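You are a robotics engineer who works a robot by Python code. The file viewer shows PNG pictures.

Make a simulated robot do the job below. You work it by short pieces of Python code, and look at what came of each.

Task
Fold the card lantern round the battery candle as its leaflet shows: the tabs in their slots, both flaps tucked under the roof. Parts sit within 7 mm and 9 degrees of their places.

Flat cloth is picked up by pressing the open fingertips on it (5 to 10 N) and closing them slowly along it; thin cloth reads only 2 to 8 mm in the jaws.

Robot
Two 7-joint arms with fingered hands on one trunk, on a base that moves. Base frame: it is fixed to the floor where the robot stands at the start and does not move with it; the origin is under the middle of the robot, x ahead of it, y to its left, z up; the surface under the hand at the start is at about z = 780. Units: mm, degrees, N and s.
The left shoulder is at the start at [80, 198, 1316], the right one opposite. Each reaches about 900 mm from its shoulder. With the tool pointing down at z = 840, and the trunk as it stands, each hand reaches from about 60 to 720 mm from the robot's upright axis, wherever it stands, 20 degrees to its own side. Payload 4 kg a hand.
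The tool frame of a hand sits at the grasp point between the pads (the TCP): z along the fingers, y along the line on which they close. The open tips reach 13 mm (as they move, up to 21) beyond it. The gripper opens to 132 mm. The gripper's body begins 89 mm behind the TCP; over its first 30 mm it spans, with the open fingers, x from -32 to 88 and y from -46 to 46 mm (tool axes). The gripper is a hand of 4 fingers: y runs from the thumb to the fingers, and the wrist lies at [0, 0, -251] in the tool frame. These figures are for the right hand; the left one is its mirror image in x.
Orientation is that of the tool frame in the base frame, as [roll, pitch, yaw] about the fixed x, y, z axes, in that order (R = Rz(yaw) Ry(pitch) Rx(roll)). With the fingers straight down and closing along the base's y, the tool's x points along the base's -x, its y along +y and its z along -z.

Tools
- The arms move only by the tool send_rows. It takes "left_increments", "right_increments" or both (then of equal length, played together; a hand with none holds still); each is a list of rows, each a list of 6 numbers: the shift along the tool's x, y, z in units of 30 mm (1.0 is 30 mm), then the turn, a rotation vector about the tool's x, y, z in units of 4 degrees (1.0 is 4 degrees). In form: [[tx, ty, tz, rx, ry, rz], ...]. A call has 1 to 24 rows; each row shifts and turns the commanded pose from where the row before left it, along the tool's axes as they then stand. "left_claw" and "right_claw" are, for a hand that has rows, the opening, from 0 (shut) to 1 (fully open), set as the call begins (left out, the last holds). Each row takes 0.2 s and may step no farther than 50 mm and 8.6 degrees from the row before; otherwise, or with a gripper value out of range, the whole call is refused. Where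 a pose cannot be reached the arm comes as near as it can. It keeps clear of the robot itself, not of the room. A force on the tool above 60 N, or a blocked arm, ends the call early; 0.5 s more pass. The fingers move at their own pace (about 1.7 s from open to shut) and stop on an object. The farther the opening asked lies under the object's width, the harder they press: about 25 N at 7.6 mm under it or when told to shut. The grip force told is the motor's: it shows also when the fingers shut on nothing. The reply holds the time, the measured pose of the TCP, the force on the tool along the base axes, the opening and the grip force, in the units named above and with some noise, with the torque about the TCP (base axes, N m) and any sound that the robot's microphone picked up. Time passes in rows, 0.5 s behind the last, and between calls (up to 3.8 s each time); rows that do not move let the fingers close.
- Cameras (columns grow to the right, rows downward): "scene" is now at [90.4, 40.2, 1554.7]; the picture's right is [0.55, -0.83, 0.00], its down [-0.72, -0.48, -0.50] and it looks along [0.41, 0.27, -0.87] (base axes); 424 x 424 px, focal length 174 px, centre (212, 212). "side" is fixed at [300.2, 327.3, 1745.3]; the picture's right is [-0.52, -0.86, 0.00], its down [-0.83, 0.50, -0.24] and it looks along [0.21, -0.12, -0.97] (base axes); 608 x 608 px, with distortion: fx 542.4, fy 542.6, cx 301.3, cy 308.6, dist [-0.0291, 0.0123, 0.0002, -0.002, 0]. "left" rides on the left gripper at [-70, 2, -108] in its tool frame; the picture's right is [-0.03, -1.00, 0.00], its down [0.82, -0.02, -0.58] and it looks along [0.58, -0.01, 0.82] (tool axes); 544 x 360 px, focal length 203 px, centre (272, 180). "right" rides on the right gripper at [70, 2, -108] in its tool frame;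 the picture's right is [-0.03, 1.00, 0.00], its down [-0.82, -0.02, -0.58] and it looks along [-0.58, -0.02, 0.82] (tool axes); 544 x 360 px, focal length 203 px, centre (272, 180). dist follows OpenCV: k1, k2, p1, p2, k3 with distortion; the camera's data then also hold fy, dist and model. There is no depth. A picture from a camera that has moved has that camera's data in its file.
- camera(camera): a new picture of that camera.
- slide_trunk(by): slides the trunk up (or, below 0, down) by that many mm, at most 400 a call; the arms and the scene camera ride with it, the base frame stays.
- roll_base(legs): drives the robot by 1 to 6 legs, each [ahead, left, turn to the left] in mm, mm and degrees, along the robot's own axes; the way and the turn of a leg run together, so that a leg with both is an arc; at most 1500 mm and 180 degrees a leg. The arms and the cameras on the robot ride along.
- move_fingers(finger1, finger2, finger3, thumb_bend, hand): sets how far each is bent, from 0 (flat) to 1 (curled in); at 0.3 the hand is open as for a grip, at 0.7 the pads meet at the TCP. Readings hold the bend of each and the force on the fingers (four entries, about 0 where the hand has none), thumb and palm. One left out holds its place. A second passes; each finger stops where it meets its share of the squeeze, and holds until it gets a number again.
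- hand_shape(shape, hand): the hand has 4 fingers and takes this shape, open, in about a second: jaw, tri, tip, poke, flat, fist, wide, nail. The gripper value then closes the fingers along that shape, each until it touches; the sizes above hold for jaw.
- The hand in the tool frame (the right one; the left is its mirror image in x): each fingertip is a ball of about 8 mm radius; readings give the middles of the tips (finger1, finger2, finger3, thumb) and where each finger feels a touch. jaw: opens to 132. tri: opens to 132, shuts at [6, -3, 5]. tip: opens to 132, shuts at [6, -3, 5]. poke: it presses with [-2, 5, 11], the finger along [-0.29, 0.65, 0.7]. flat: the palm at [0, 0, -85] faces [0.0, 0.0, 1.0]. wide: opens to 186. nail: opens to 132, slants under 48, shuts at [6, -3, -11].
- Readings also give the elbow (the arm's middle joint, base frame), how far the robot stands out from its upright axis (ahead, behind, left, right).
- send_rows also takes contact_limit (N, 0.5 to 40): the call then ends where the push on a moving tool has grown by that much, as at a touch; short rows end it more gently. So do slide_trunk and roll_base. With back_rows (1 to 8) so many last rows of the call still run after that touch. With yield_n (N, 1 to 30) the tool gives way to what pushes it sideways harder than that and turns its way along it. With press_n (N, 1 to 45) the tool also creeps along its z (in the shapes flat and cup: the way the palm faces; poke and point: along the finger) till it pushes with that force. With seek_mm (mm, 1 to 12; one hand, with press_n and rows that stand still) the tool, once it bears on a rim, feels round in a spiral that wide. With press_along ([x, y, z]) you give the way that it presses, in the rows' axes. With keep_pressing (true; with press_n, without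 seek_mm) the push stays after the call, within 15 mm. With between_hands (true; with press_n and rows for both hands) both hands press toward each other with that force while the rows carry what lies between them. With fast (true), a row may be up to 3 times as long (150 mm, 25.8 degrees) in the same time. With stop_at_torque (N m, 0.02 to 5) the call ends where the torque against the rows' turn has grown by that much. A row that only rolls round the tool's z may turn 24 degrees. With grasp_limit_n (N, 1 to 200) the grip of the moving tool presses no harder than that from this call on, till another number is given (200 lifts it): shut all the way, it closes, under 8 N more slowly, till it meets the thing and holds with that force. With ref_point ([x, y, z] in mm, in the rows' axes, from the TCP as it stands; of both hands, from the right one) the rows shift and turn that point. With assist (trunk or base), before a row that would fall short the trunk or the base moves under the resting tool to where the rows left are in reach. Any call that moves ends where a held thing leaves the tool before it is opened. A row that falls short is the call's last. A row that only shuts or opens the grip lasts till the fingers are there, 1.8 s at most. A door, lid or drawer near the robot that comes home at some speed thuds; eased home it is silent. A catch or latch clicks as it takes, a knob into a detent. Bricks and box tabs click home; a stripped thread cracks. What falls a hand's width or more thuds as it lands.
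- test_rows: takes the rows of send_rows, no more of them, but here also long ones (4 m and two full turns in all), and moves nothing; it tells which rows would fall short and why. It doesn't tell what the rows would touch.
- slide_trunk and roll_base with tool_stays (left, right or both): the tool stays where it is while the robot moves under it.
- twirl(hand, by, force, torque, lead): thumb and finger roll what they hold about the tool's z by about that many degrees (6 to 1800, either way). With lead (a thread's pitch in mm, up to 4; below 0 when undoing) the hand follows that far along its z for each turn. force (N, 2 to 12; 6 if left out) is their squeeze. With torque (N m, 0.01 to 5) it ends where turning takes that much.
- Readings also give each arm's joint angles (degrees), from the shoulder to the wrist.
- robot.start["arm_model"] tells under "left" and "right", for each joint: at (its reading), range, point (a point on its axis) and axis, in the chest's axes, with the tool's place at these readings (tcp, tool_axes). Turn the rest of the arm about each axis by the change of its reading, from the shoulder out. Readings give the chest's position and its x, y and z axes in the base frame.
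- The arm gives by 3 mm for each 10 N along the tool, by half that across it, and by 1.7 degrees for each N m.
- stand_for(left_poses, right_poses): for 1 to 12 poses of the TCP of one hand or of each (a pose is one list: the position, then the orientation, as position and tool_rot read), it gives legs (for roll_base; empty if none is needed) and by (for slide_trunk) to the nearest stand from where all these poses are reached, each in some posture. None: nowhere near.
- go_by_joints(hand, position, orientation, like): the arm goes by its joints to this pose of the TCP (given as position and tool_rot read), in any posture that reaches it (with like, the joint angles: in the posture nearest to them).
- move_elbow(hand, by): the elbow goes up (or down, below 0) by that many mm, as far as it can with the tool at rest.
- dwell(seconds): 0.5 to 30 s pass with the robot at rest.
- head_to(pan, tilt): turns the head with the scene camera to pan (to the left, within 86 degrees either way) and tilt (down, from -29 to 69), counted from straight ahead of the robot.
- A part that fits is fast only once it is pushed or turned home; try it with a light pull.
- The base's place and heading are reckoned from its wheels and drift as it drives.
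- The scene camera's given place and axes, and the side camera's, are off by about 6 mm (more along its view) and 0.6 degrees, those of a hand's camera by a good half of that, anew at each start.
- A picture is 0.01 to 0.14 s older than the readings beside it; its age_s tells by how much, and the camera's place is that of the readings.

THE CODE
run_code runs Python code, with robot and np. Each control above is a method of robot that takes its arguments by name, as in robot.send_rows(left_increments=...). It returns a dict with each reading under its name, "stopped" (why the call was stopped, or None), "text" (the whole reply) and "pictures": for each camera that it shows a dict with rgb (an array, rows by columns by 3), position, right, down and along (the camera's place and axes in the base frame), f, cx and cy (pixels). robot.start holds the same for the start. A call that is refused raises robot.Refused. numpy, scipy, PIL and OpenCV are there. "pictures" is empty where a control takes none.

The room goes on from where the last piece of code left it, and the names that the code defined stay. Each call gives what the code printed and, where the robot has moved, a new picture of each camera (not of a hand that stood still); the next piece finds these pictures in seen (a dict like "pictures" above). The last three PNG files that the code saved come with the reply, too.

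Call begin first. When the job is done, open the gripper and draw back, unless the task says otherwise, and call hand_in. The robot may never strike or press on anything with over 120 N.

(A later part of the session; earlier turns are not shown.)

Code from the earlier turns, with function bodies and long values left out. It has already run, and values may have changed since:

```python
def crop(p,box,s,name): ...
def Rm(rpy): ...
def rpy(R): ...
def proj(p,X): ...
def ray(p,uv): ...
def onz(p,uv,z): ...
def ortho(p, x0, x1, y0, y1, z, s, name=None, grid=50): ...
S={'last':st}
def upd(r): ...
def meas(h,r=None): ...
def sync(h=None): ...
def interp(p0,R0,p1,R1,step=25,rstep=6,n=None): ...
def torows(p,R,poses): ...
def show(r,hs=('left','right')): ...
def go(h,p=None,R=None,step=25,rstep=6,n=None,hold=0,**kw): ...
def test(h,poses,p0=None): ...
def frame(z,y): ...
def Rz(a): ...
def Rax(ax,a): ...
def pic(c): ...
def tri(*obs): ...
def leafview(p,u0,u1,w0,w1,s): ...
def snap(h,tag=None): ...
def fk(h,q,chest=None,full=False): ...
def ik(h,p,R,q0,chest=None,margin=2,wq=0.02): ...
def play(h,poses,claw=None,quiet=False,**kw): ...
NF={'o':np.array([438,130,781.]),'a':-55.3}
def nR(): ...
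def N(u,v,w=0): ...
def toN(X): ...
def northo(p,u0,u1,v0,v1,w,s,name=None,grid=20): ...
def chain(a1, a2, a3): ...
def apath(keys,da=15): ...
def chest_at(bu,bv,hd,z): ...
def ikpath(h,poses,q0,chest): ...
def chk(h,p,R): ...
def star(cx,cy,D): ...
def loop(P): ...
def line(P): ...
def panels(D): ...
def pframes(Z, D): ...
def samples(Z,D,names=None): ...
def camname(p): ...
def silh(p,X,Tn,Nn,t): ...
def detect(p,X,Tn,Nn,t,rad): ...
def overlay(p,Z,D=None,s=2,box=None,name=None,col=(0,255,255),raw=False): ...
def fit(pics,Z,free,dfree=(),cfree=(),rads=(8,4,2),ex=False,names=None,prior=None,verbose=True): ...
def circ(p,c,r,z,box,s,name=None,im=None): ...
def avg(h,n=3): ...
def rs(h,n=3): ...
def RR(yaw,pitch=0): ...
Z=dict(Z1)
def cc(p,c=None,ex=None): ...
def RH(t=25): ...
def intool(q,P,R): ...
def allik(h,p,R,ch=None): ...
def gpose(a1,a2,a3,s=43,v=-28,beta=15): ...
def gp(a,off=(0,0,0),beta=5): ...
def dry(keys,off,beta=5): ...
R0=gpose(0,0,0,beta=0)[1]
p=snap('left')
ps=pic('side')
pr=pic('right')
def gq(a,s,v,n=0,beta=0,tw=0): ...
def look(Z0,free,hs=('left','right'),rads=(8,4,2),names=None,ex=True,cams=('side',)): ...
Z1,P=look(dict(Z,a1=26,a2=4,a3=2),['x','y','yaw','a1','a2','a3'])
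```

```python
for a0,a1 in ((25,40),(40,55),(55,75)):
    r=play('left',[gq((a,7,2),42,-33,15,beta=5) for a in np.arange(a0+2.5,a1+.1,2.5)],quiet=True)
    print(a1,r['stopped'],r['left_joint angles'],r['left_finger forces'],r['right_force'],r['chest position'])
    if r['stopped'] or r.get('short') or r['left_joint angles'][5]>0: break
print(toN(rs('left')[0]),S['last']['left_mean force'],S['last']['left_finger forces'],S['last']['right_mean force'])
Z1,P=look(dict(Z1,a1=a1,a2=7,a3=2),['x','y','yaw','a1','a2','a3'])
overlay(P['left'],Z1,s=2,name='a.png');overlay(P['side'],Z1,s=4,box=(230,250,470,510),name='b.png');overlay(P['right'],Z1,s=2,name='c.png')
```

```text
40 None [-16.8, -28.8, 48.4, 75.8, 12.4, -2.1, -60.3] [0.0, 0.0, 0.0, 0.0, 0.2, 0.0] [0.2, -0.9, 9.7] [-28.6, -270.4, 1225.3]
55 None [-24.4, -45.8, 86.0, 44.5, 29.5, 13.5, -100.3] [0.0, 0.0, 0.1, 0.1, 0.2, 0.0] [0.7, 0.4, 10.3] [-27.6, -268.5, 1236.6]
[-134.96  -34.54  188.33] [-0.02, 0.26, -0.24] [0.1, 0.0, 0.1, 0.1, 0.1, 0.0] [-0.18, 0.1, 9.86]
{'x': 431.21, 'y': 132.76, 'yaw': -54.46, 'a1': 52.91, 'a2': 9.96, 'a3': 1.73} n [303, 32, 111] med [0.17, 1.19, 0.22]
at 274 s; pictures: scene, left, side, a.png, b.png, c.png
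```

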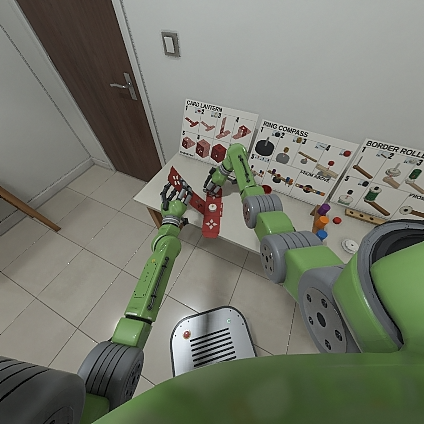

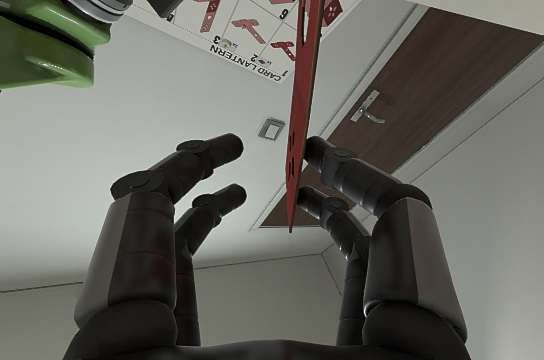

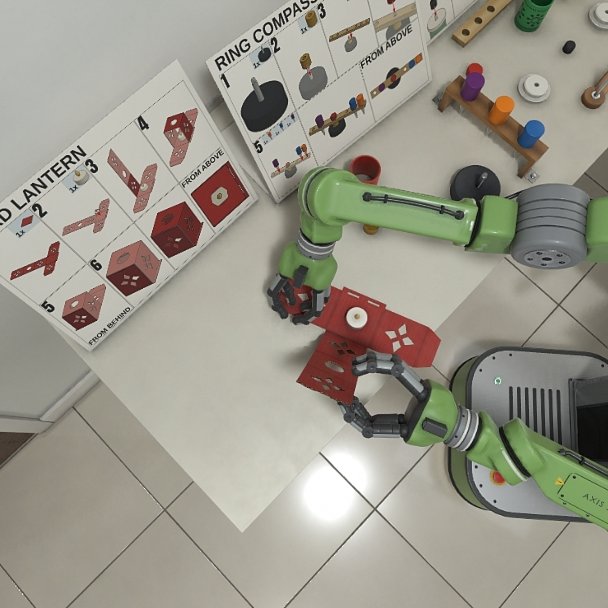

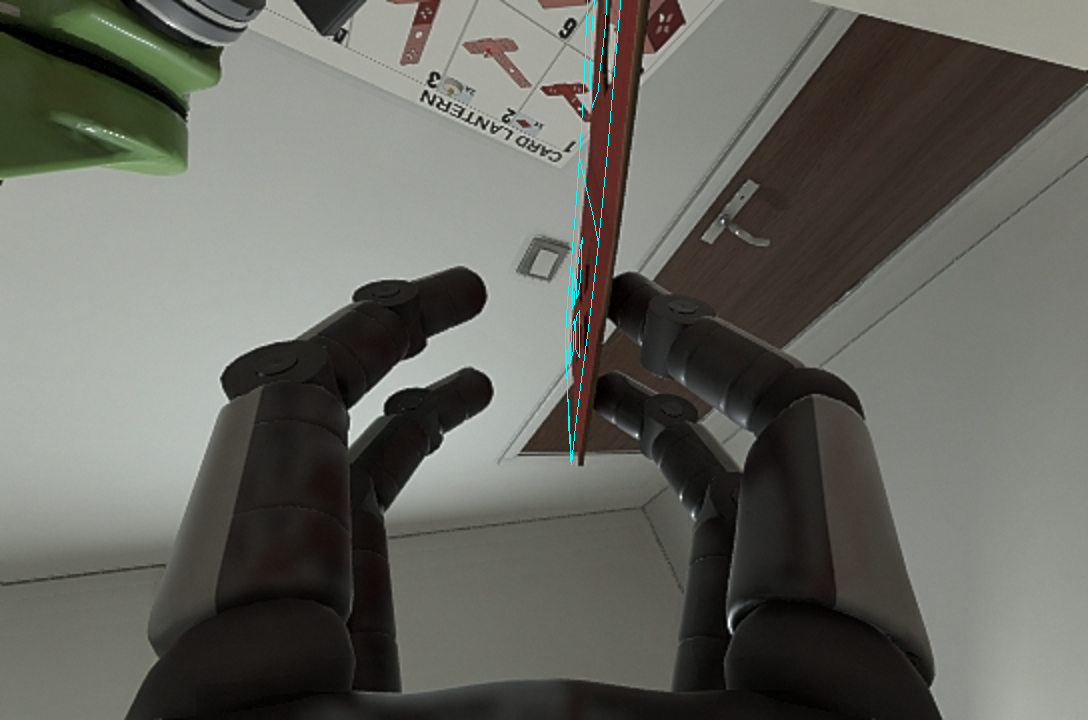

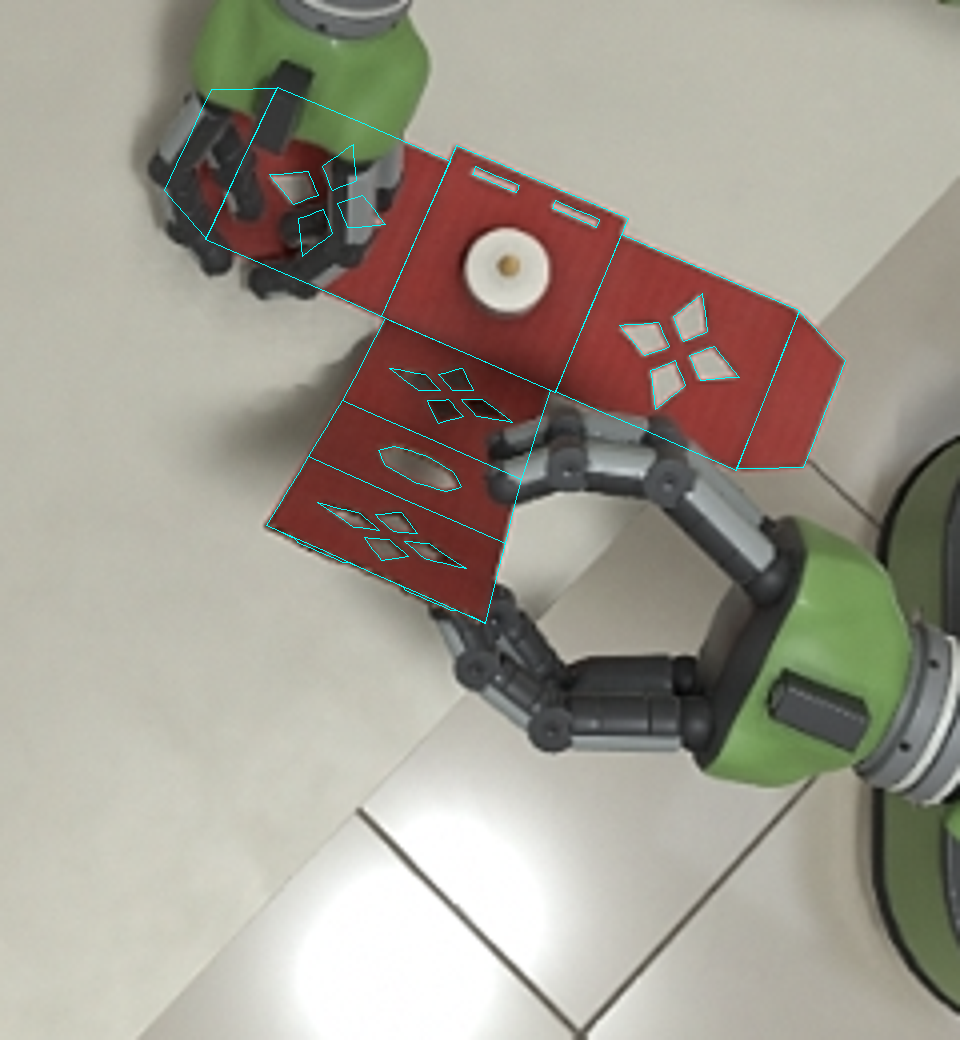

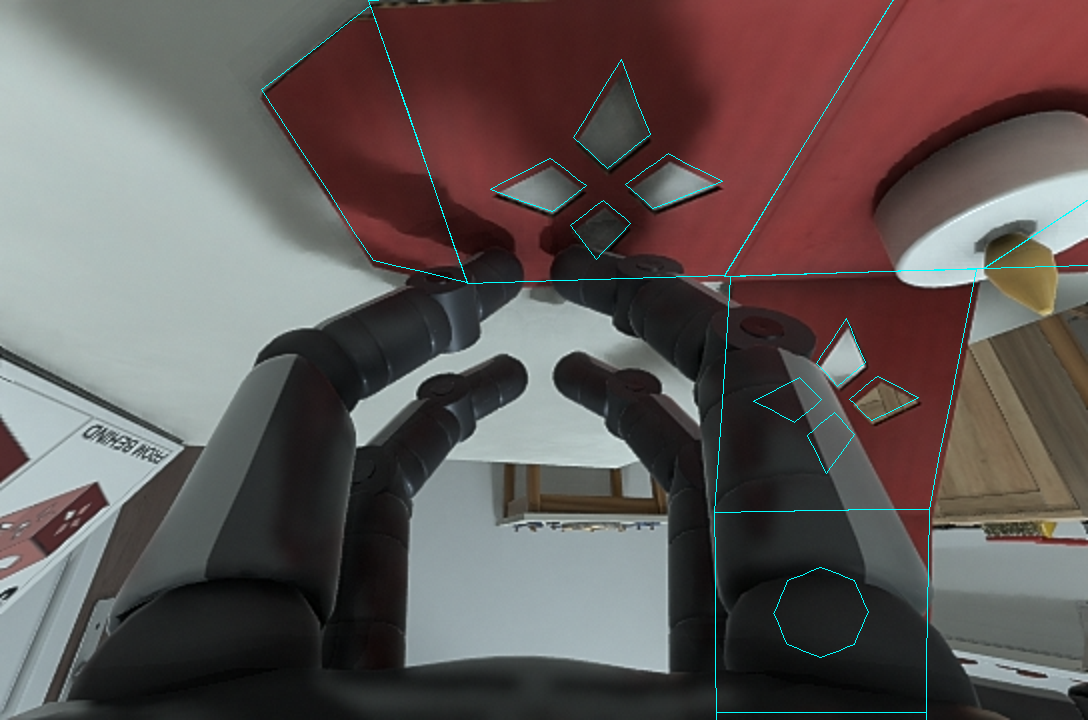

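```python
print(S['last']['left_elbow'])
r=upd(robot.move_elbow(hand='left',by=-40));show(r);print(r['left_elbow'],[l for l in r['text'].split('\n') if not l.startswith(('left_','right_'))])
r=upd(robot.move_elbow(hand='left',by=-40));show(r);print(r['left_elbow'],[l for l in r['text'].split('\n') if not l.startswith(('left_','right_'))])
```

```text
[-133.9, -83.2, 1011.8]
t=275.0 stopped=None
 left p=[324.0, 223.4, 969.9] rot=[79.7, -63.8, 136.5] F=[-0.1, -0.6, -0.6] T=[0.01, -0.05, 0.0] w=33.9 gf=0.0 ff=[0.0, 0.0, 0.2, 0.1, 0.1, 0.0] q=[-24.4, -42.0, 75.5, 58.0, 61.6, 8.0, -130.1]
 right p=[498.5, 222.6, 805.4] rot=[-179.7, 30.0, -54.8] F=[-0.2, 0.9, 7.4] T=[-0.1, 0.04, 0.06] w=7.8 gf=0.1 ff=[8.5, 0.0, 0.0, 0.0, 1.0, 0.1] q=[7.3, 41.7, 21.8, 27.4, 60.7, -101.4, -136.8]
[-134.8, -87.0, 979.8] ['clock: 275.0', 'trunk travel left (down, up): [-646.0, 194.0]', 'robot x, y, heading: [-23.9, -271.5, 55.7]', 'stands out: [757.0, 275.0, 319.0, 331.0]', 'chest position: [-27.7, -268.4, 1222.3]', 'chest axes: [[0.5671, 0.8237, -0.0008], [-0.8237, 0.5671, 0.0], [0.0004, 0.0007, 1.0]]', 'head pan, tilt: [-15.1, 55.1]', 'stops so far: 1']
t=276.2 stopped=None
 left p=[324.7, 223.9, 970.0] rot=[79.6, -63.8, 136.7] F=[-0.4, 0.2, 0.0] T=[-0.03, 0.01, 0.0] w=33.9 gf=0.0 ff=[0.0, 0.1, 0.1, 0.0, 0.0, 0.0] q=[-24.4, -39.7, 70.5, 63.7, 87.0, 7.2, -155.3]
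 right p=[498.2, 222.4, 805.3] rot=[-179.6, 30.0, -54.8] F=[0.9, 1.5, 10.3] T=[-0.15, -0.03, -0.01] w=8.4 gf=0.1 ff=[10.7, 0.0, 0.0, 0.0, 1.7, 0.1] q=[7.3, 40.5, 26.2, 24.2, 60.6, -101.2, -137.0]
[-135.7, -89.7, 962.8] ['clock: 276.2', 'left hand out of reach, approached as far as the arm can: row 1', 'trunk travel left (down, up): [-634.0, 206.0]', 'robot x, y, heading: [-23.9, -271.5, 55.7]', 'stands out: [757.0, 275.0, 316.0, 331.0]', 'chest position: [-27.4, -269.4, 1217.2]', 'chest axes: [[0.5671, 0.8237, -0.0012], [-0.8237, 0.5671, 0.0001], [0.0007, 0.0009, 1.0]]', 'head pan, tilt: [-15.1, 55.1]', 'stops so far: 1']
at 276 s; pictures: scene, side
```

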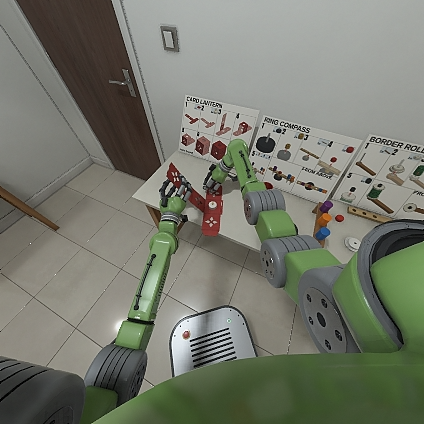

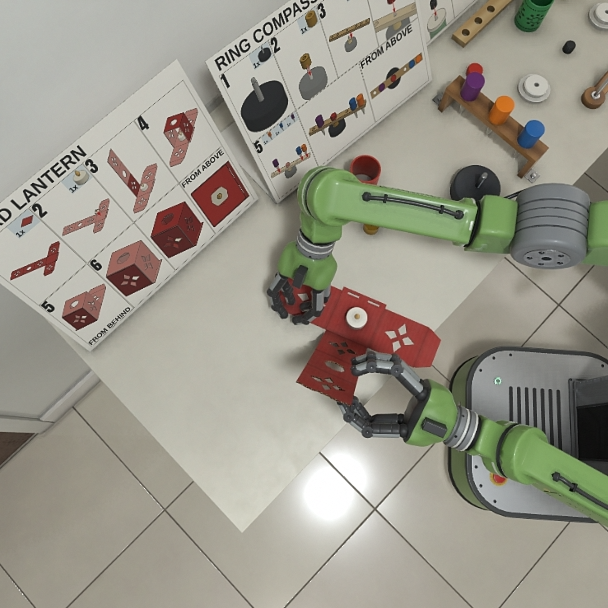

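```python
r=upd(robot.move_elbow(hand='left',by=45));show(r,('left',))
rs('left')
go('left',claw=0.7,hold=8)
Z2,P=look(dict(Z1,a1=48,a2=2,a3=0),['x','y','yaw','a1','a2','a3'],rads=(14,8,4,2))
print(S['last']['left_finger forces'])
overlay(P['left'],Z2,s=2,name='a.png');overlay(P['side'],Z2,s=4,box=(230,250,470,510),name='b.png');overlay(P['right'],Z2,s=2,name='c.png')
```

```text
t=277.7 stopped=None
 left p=[324.9, 225.0, 966.9] rot=[79.9, -63.8, 136.3] F=[-0.4, 0.4, 0.3] T=[0.02, -0.06, 0.0] w=33.9 gf=0.0 ff=[0.0, 0.1, 0.2, 0.0, 0.1, 0.1] q=[-24.3, -44.3, 82.0, 49.2, 36.3, 11.4, -106.2]
t=282.0 stopped=None
 left p=[324.5, 224.2, 969.7] rot=[79.7, -63.6, 136.6] F=[-0.3, 0.4, -1.0] T=[0.0, 0.02, -0.02] w=90.3 gf=0.0 ff=[0.0, 0.1, 0.1, 0.0, 0.1, 0.0] q=[-24.3, -44.4, 82.1, 49.3, 36.5, 11.3, -106.4]
{'x': 430.57, 'y': 133.39, 'yaw': -54.47, 'a1': 48.37, 'a2': 3.76, 'a3': 5.09} n [324, 39, 109] med [0.2, 0.7, 0.16]
[0.0, 0.1, 0.1, 0.0, 0.1, 0.0]
at 282 s; pictures: scene, left, side, a.png, b.png, c.png
```

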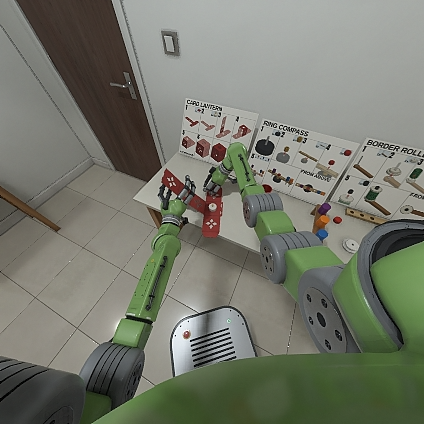

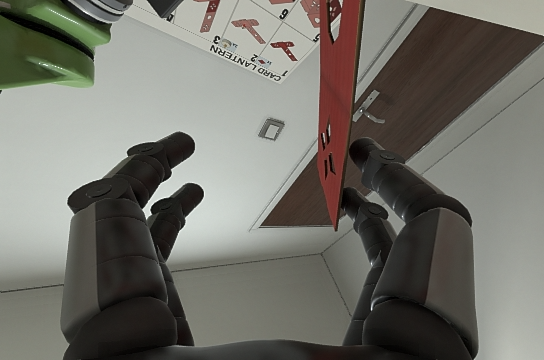

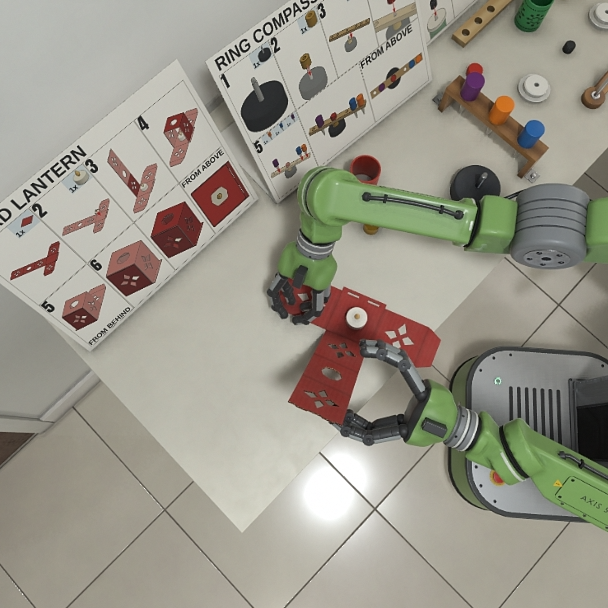

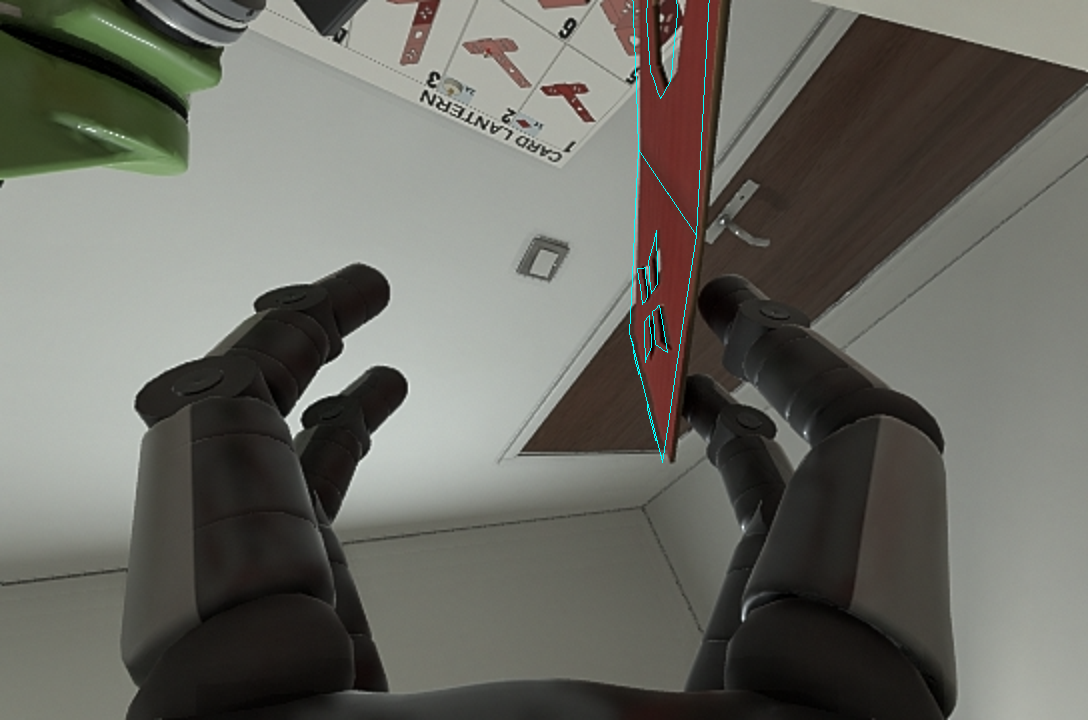

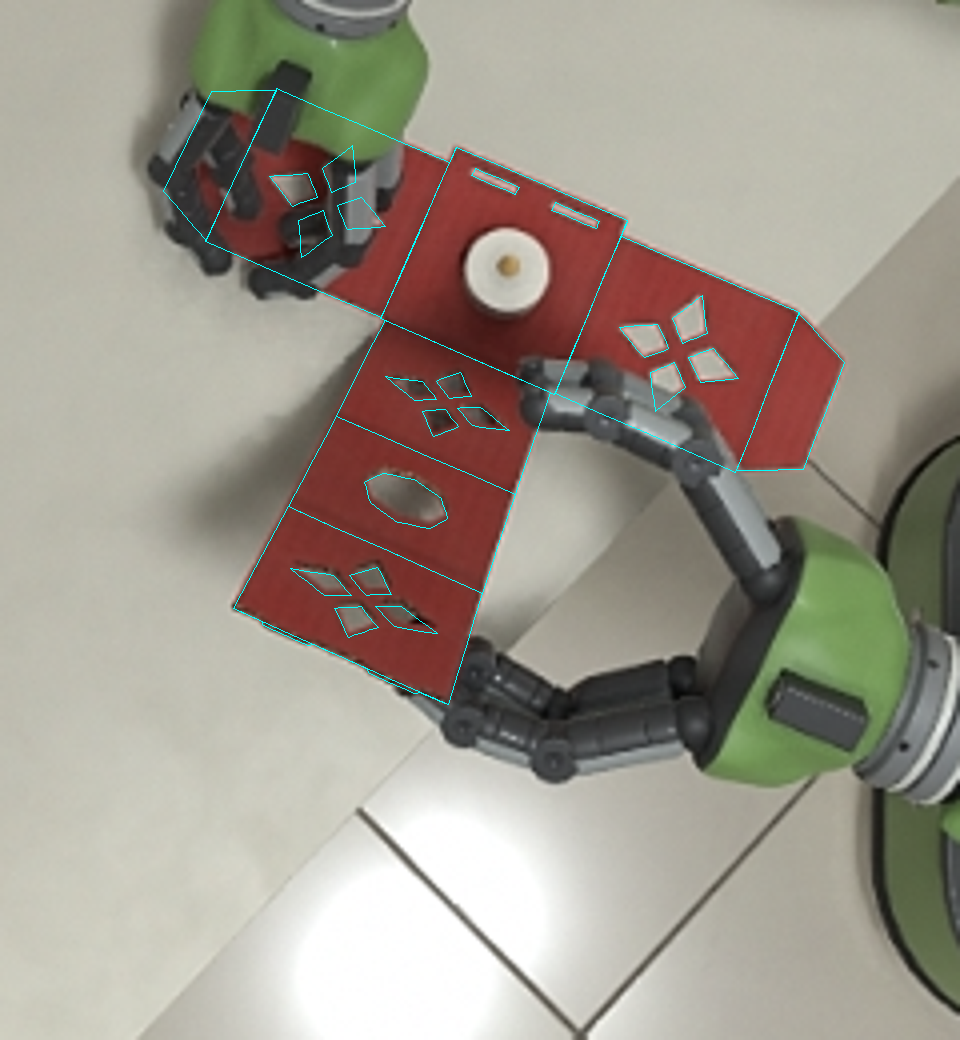

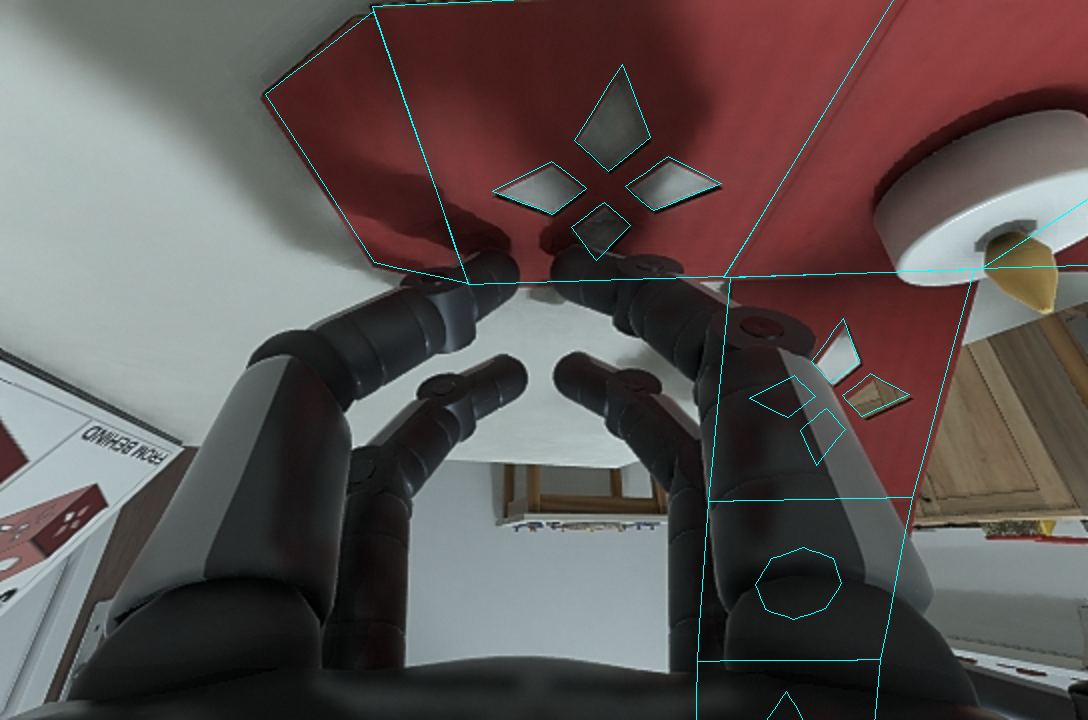

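```python
go('left',claw=0.4,hold=6)
P0,Q0=rs('left')
piv=P0+Q0@np.array([0,-25,5.])
def swing(a): return piv+Rz(a)@(P0-piv),Rz(a)@Q0
for a0,a1 in ((0,-5),(-5,-10)):
    r=play('left',[swing(a) for a in np.linspace(a0,a1,6)[1:]],quiet=True);print(a1,r['left_joint angles'],r['left_finger forces'])
if r['left_joint angles'][5]<0:
    r=upd(robot.move_elbow(hand='left',by=-50));print(r['left_joint angles'],r['left_elbow'])
```

```text
t=284.4 stopped=None
 left p=[324.5, 224.2, 969.7] rot=[79.7, -63.6, 136.6] F=[-0.7, 0.3, 0.6] T=[0.03, -0.02, -0.02] w=52.1 gf=0.1 ff=[0.0, 0.0, 0.1, 0.0, 0.1, 0.0] q=[-24.3, -44.4, 82.1, 49.3, 36.5, 11.3, -106.4]
-5 [-20.4, -30.4, 50.4, 78.6, 33.9, -5.5, -94.8] [0.0, 0.1, 0.1, 0.1, 0.1, 0.1]
-10 [-16.2, -19.1, 29.1, 93.7, 56.9, -17.3, -110.3] [0.0, 0.1, 0.3, 0.0, 0.1, 0.1]
[-16.2, -16.7, 25.1, 98.8, 48.7, -20.0, -100.4] [-136.7, -84.1, 897.6]
at 290 s; pictures: scene, left, side
```

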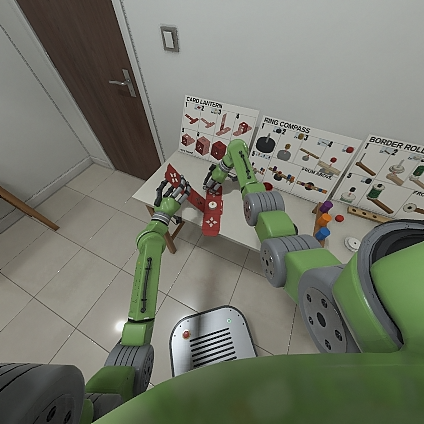

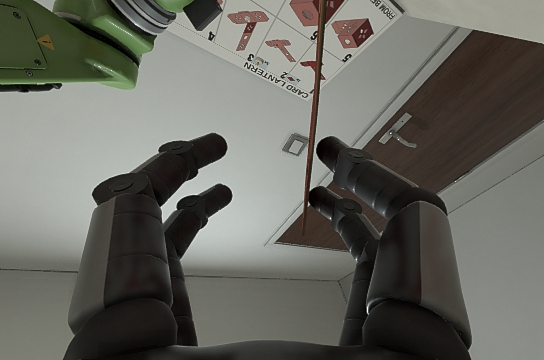

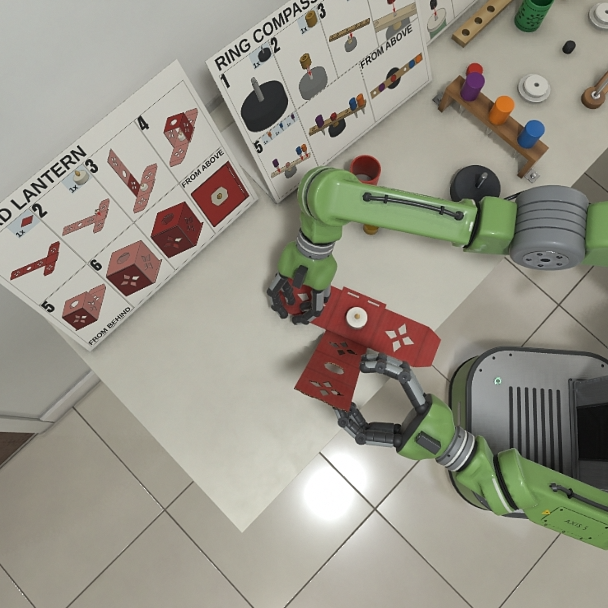

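```python
for a in (-7.5,-5,-2.5,0):
    r=play('left',[swing(a)],quiet=True);print(a,r['left_joint angles'],r['left_finger forces'])
    if r['left_joint angles'][5]>0: break
    r=upd(robot.move_elbow(hand='left',by=-25));print('   ',r['left_joint angles'],r['left_elbow'],r['chest position'])
print(toN(rs('left')[0]),toN(P0),S['last']['right_mean force'],toN(S['last']['right_position']))
```

```text
-7.5 [-18.1, -19.2, 29.7, 95.8, 37.2, -16.3, -91.5] [0.1, 0.0, 0.1, 0.0, 0.1, 0.0]
    [-18.1, -16.7, 25.6, 100.5, 32.4, -19.4, -85.0] [-137.7, -83.6, 881.9] [-28.0, -269.2, 1205.5]
-5 [-20.2, -18.7, 29.6, 97.7, 16.8, -16.8, -71.6] [0.1, 0.0, 0.0, 0.1, 0.0, 0.1]
    [-20.3, -17.7, 28.2, 99.5, 15.5, -18.4, -69.5] [-135.1, -82.4, 878.9] [-28.1, -269.3, 1199.6]
-2.5 [-22.2, -18.4, 29.6, 98.6, -0.7, -17.9, -54.5] [0.0, 0.1, 0.0, 0.0, 0.0, 0.0]
    [-22.2, -18.3, 29.6, 98.6, -0.7, -18.0, -54.4] [-132.9, -86.0, 882.2] [-28.4, -269.6, 1199.5]
0 [-24.2, -17.3, 27.9, 99.5, -15.8, -19.6, -40.1] [0.0, 0.1, 0.1, 0.1, 0.1, 0.0]
    [-24.2, -17.3, 27.9, 99.6, -15.6, -19.6, -40.2] [-133.5, -82.8, 877.4] [-28.3, -269.4, 1199.5]
[-134.95  -35.04  189.1 ] [-135.14  -33.92  188.1 ] [-1.32, -0.45, 10.36] [-33.23 105.66  24.8 ]
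at 299 s; pictures: scene, left, side
```

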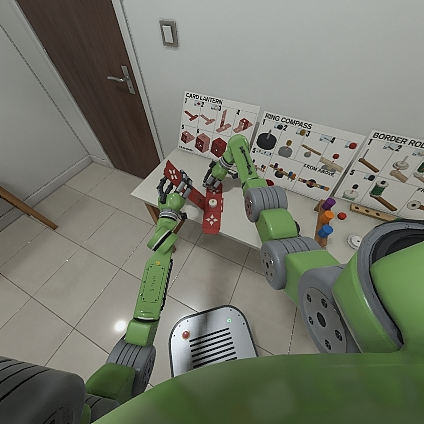

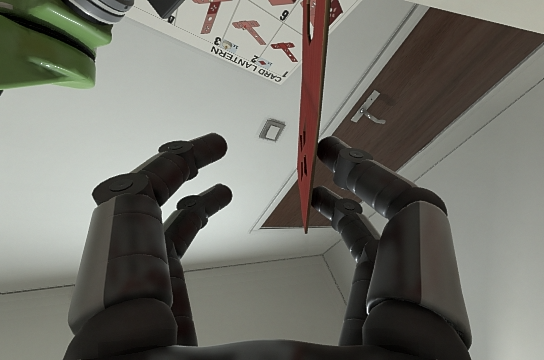

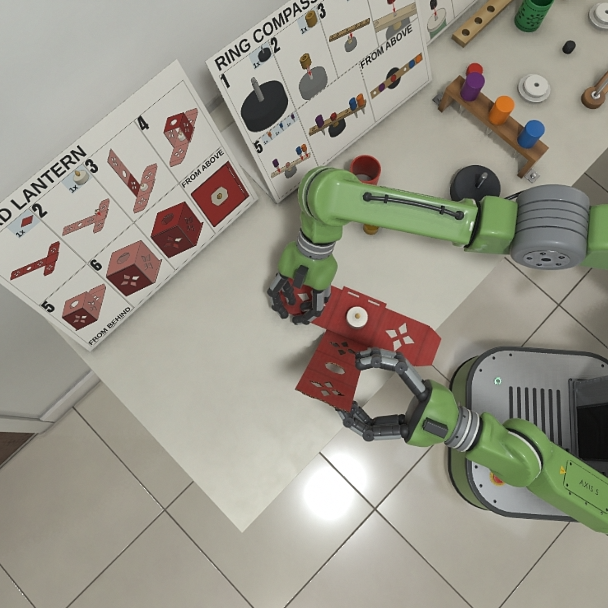

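```python
go('left',*gq((55,7,2),42,-33,15,beta=5),claw=0.25,hold=4,quiet=True)
for a0,a1 in ((55,75),(75,92.5)):
    r=play('left',[gq((a,7,2),42,-32,15,beta=5) for a in np.arange(a0+2.5,a1+.1,2.5)],quiet=True)
    print(a1,r['stopped'],r['left_joint angles'],r['left_finger forces'],r['right_force'],r['chest position'])
    if r['stopped'] or r.get('short') or r['left_joint angles'][5]>0: break
print(toN(rs('left')[0]),S['last']['left_mean force'],S['last']['left_finger forces'],S['last']['right_mean force'])
Z1,P=look(dict(Z1,a1=a1,a2=7,a3=2,rx=0,ry=0),['x','y','yaw','a1','a2','a3','rx','ry'],rads=(14,8,4,2))
overlay(P['left'],Z1,s=2,name='a.png');overlay(P['side'],Z1,s=4,box=(230,230,470,450),name='b.png');overlay(P['right'],Z1,s=2,name='c.png')
```

```text
75 None [-35.4, -13.3, 26.9, 100.3, -34.3, -28.1, -39.4] [0.0, 0.0, 0.1, 0.0, 0.0, 0.1] [-0.7, -0.5, 10.5] [-28.2, -269.6, 1199.5]
92.5 None [-44.6, -9.4, 25.8, 96.9, -45.8, -33.9, -44.0] [0.0, 0.0, 0.0, 0.0, 0.1, 0.0] [0.5, 0.1, 9.9] [-28.0, -269.7, 1199.5]
[  0.02 -30.32 209.4 ] [-0.12, -0.22, 0.35] [0.0, 0.1, 0.2, 0.1, 0.2, 0.0] [-1.34, -0.38, 10.21]
{'x': 432.0, 'y': 133.15, 'yaw': -53.7, 'a1': 90.52, 'a2': 8.24, 'a3': 2.06, 'rx': 0.06, 'ry': 0.39} n [159, 58, 114] med [0.19, 0.19, 0.18]
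at 306 s; pictures: scene, left, side, a.png, b.png, c.png
```

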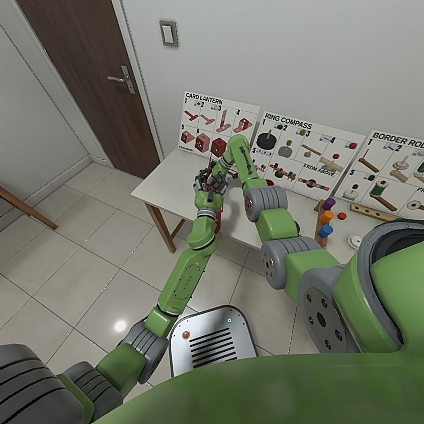

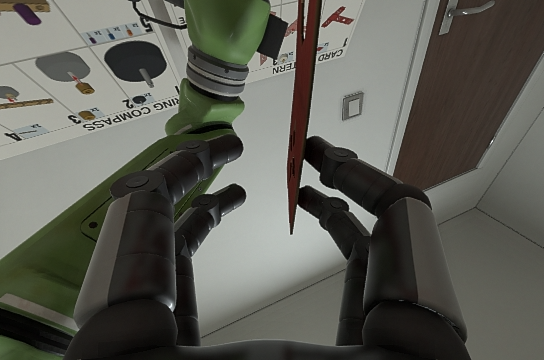

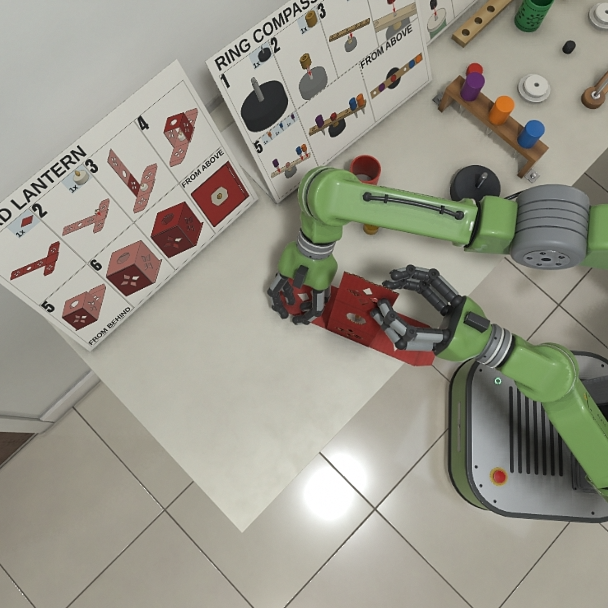

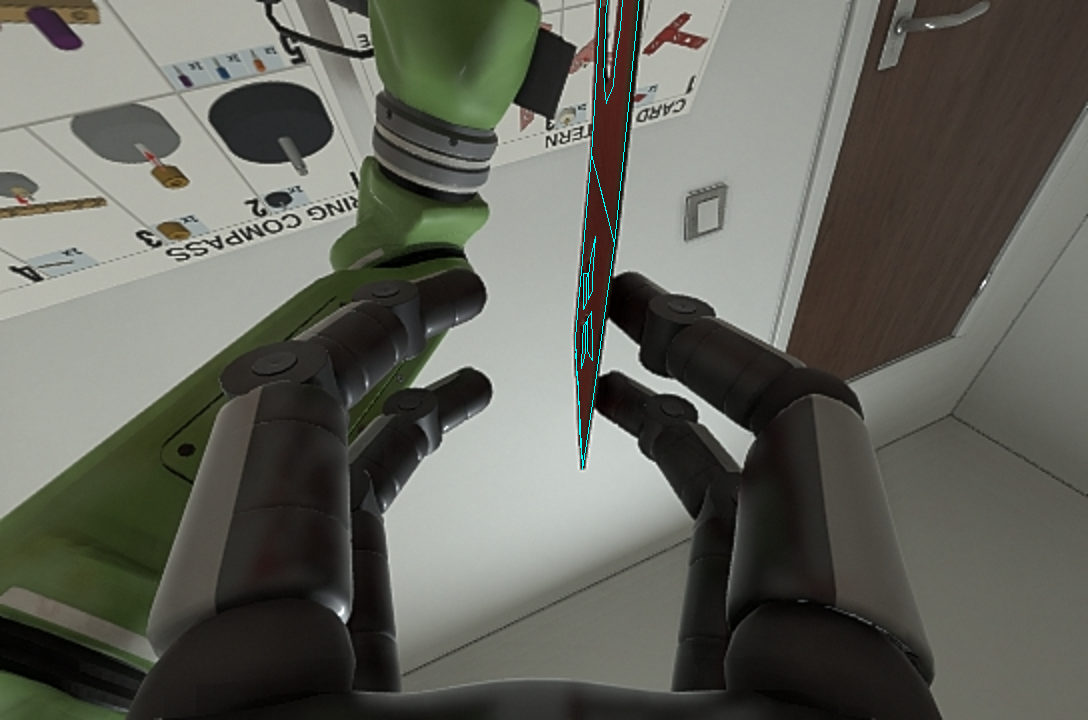

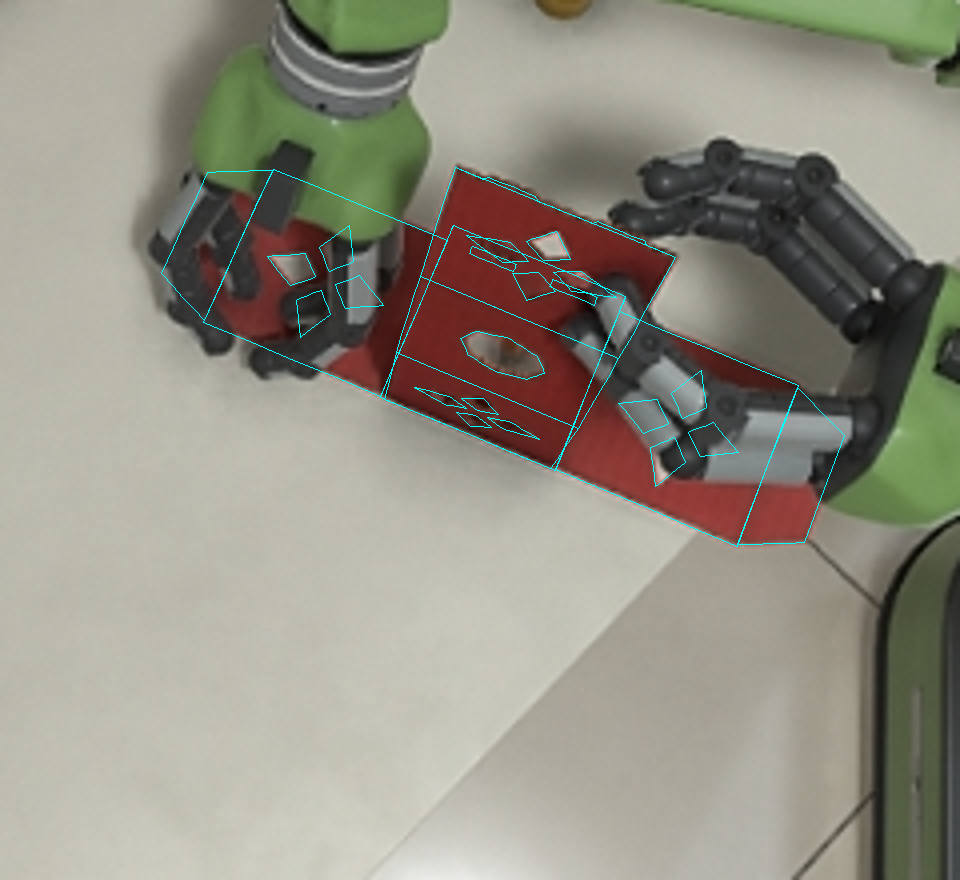

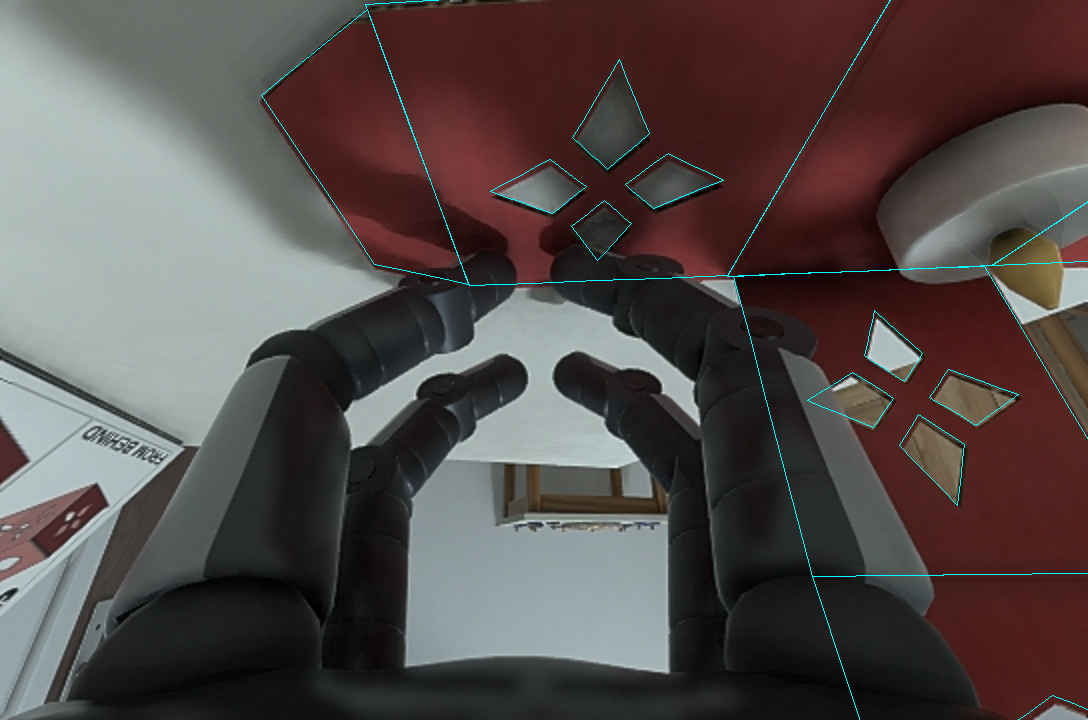

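```python
Z.update(x=Z1['x'],y=Z1['y'],yaw=Z1['yaw'])
def setNF(Z): NF['o']=np.array([Z['x'],Z['y'],Z['z']]);NF['a']=Z['yaw']
setNF(Z)
go('left',claw=0.7,hold=8,quiet=True)
play('left',[gq((a,7,2),42,-32,15,beta=5) for a in np.arange(90,77.4,-2.5)])
print(toN(rs('left')[0]),S['last']['left_finger forces'],S['last']['right_mean force'])
P={c:pic(c) for c in ('side','left','right','scene')};P['left']['hand']='left';P['right']['hand']='right'
for a in (70,76,82):
    Z2,_,_,_=fit([P['side'],P['left'],P['right']],dict(Z1,a1=a,a2=2,a3=1),['a1','a2','a3'],rads=(14,8,4,2))
overlay(P['left'],Z2,s=2,name='a.png');overlay(P['side'],Z2,s=4,box=(230,230,470,450),name='b.png');overlay(P['right'],Z2,s=2,name='c.png')
```

```text
t=310.6 stopped=None
 left p=[374.4, 156.6, 992.2] rot=[28.8, -84.0, -172.5] F=[-0.5, -0.1, -0.5] T=[0.0, -0.01, 0.0] w=90.6 gf=0.1 ff=[0.0, 0.1, 0.0, 0.0, 0.1, 0.0] q=[-37.8, -12.2, 25.8, 99.9, -40.4, -29.7, -36.4]
[-53.02 -32.27 210.4 ] [0.0, 0.0, 0.1, 0.1, 0.1, 0.1] [-2.0, -1.4, 11.49]
{'a1': 71.54, 'a2': 2.63, 'a3': 3.67} n [251, 65, 128] med [0.45, 0.23, 1.17]
{'a1': 71.54, 'a2': 2.65, 'a3': 3.64} n [252, 65, 128] med [0.45, 0.28, 1.17]
{'a1': 71.78, 'a2': 28.14, 'a3': -23.25} n [213, 0, 117] med [0.28, None, 1.19]
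at 312 s; pictures: scene, left, side, a.png, b.png, c.png
```

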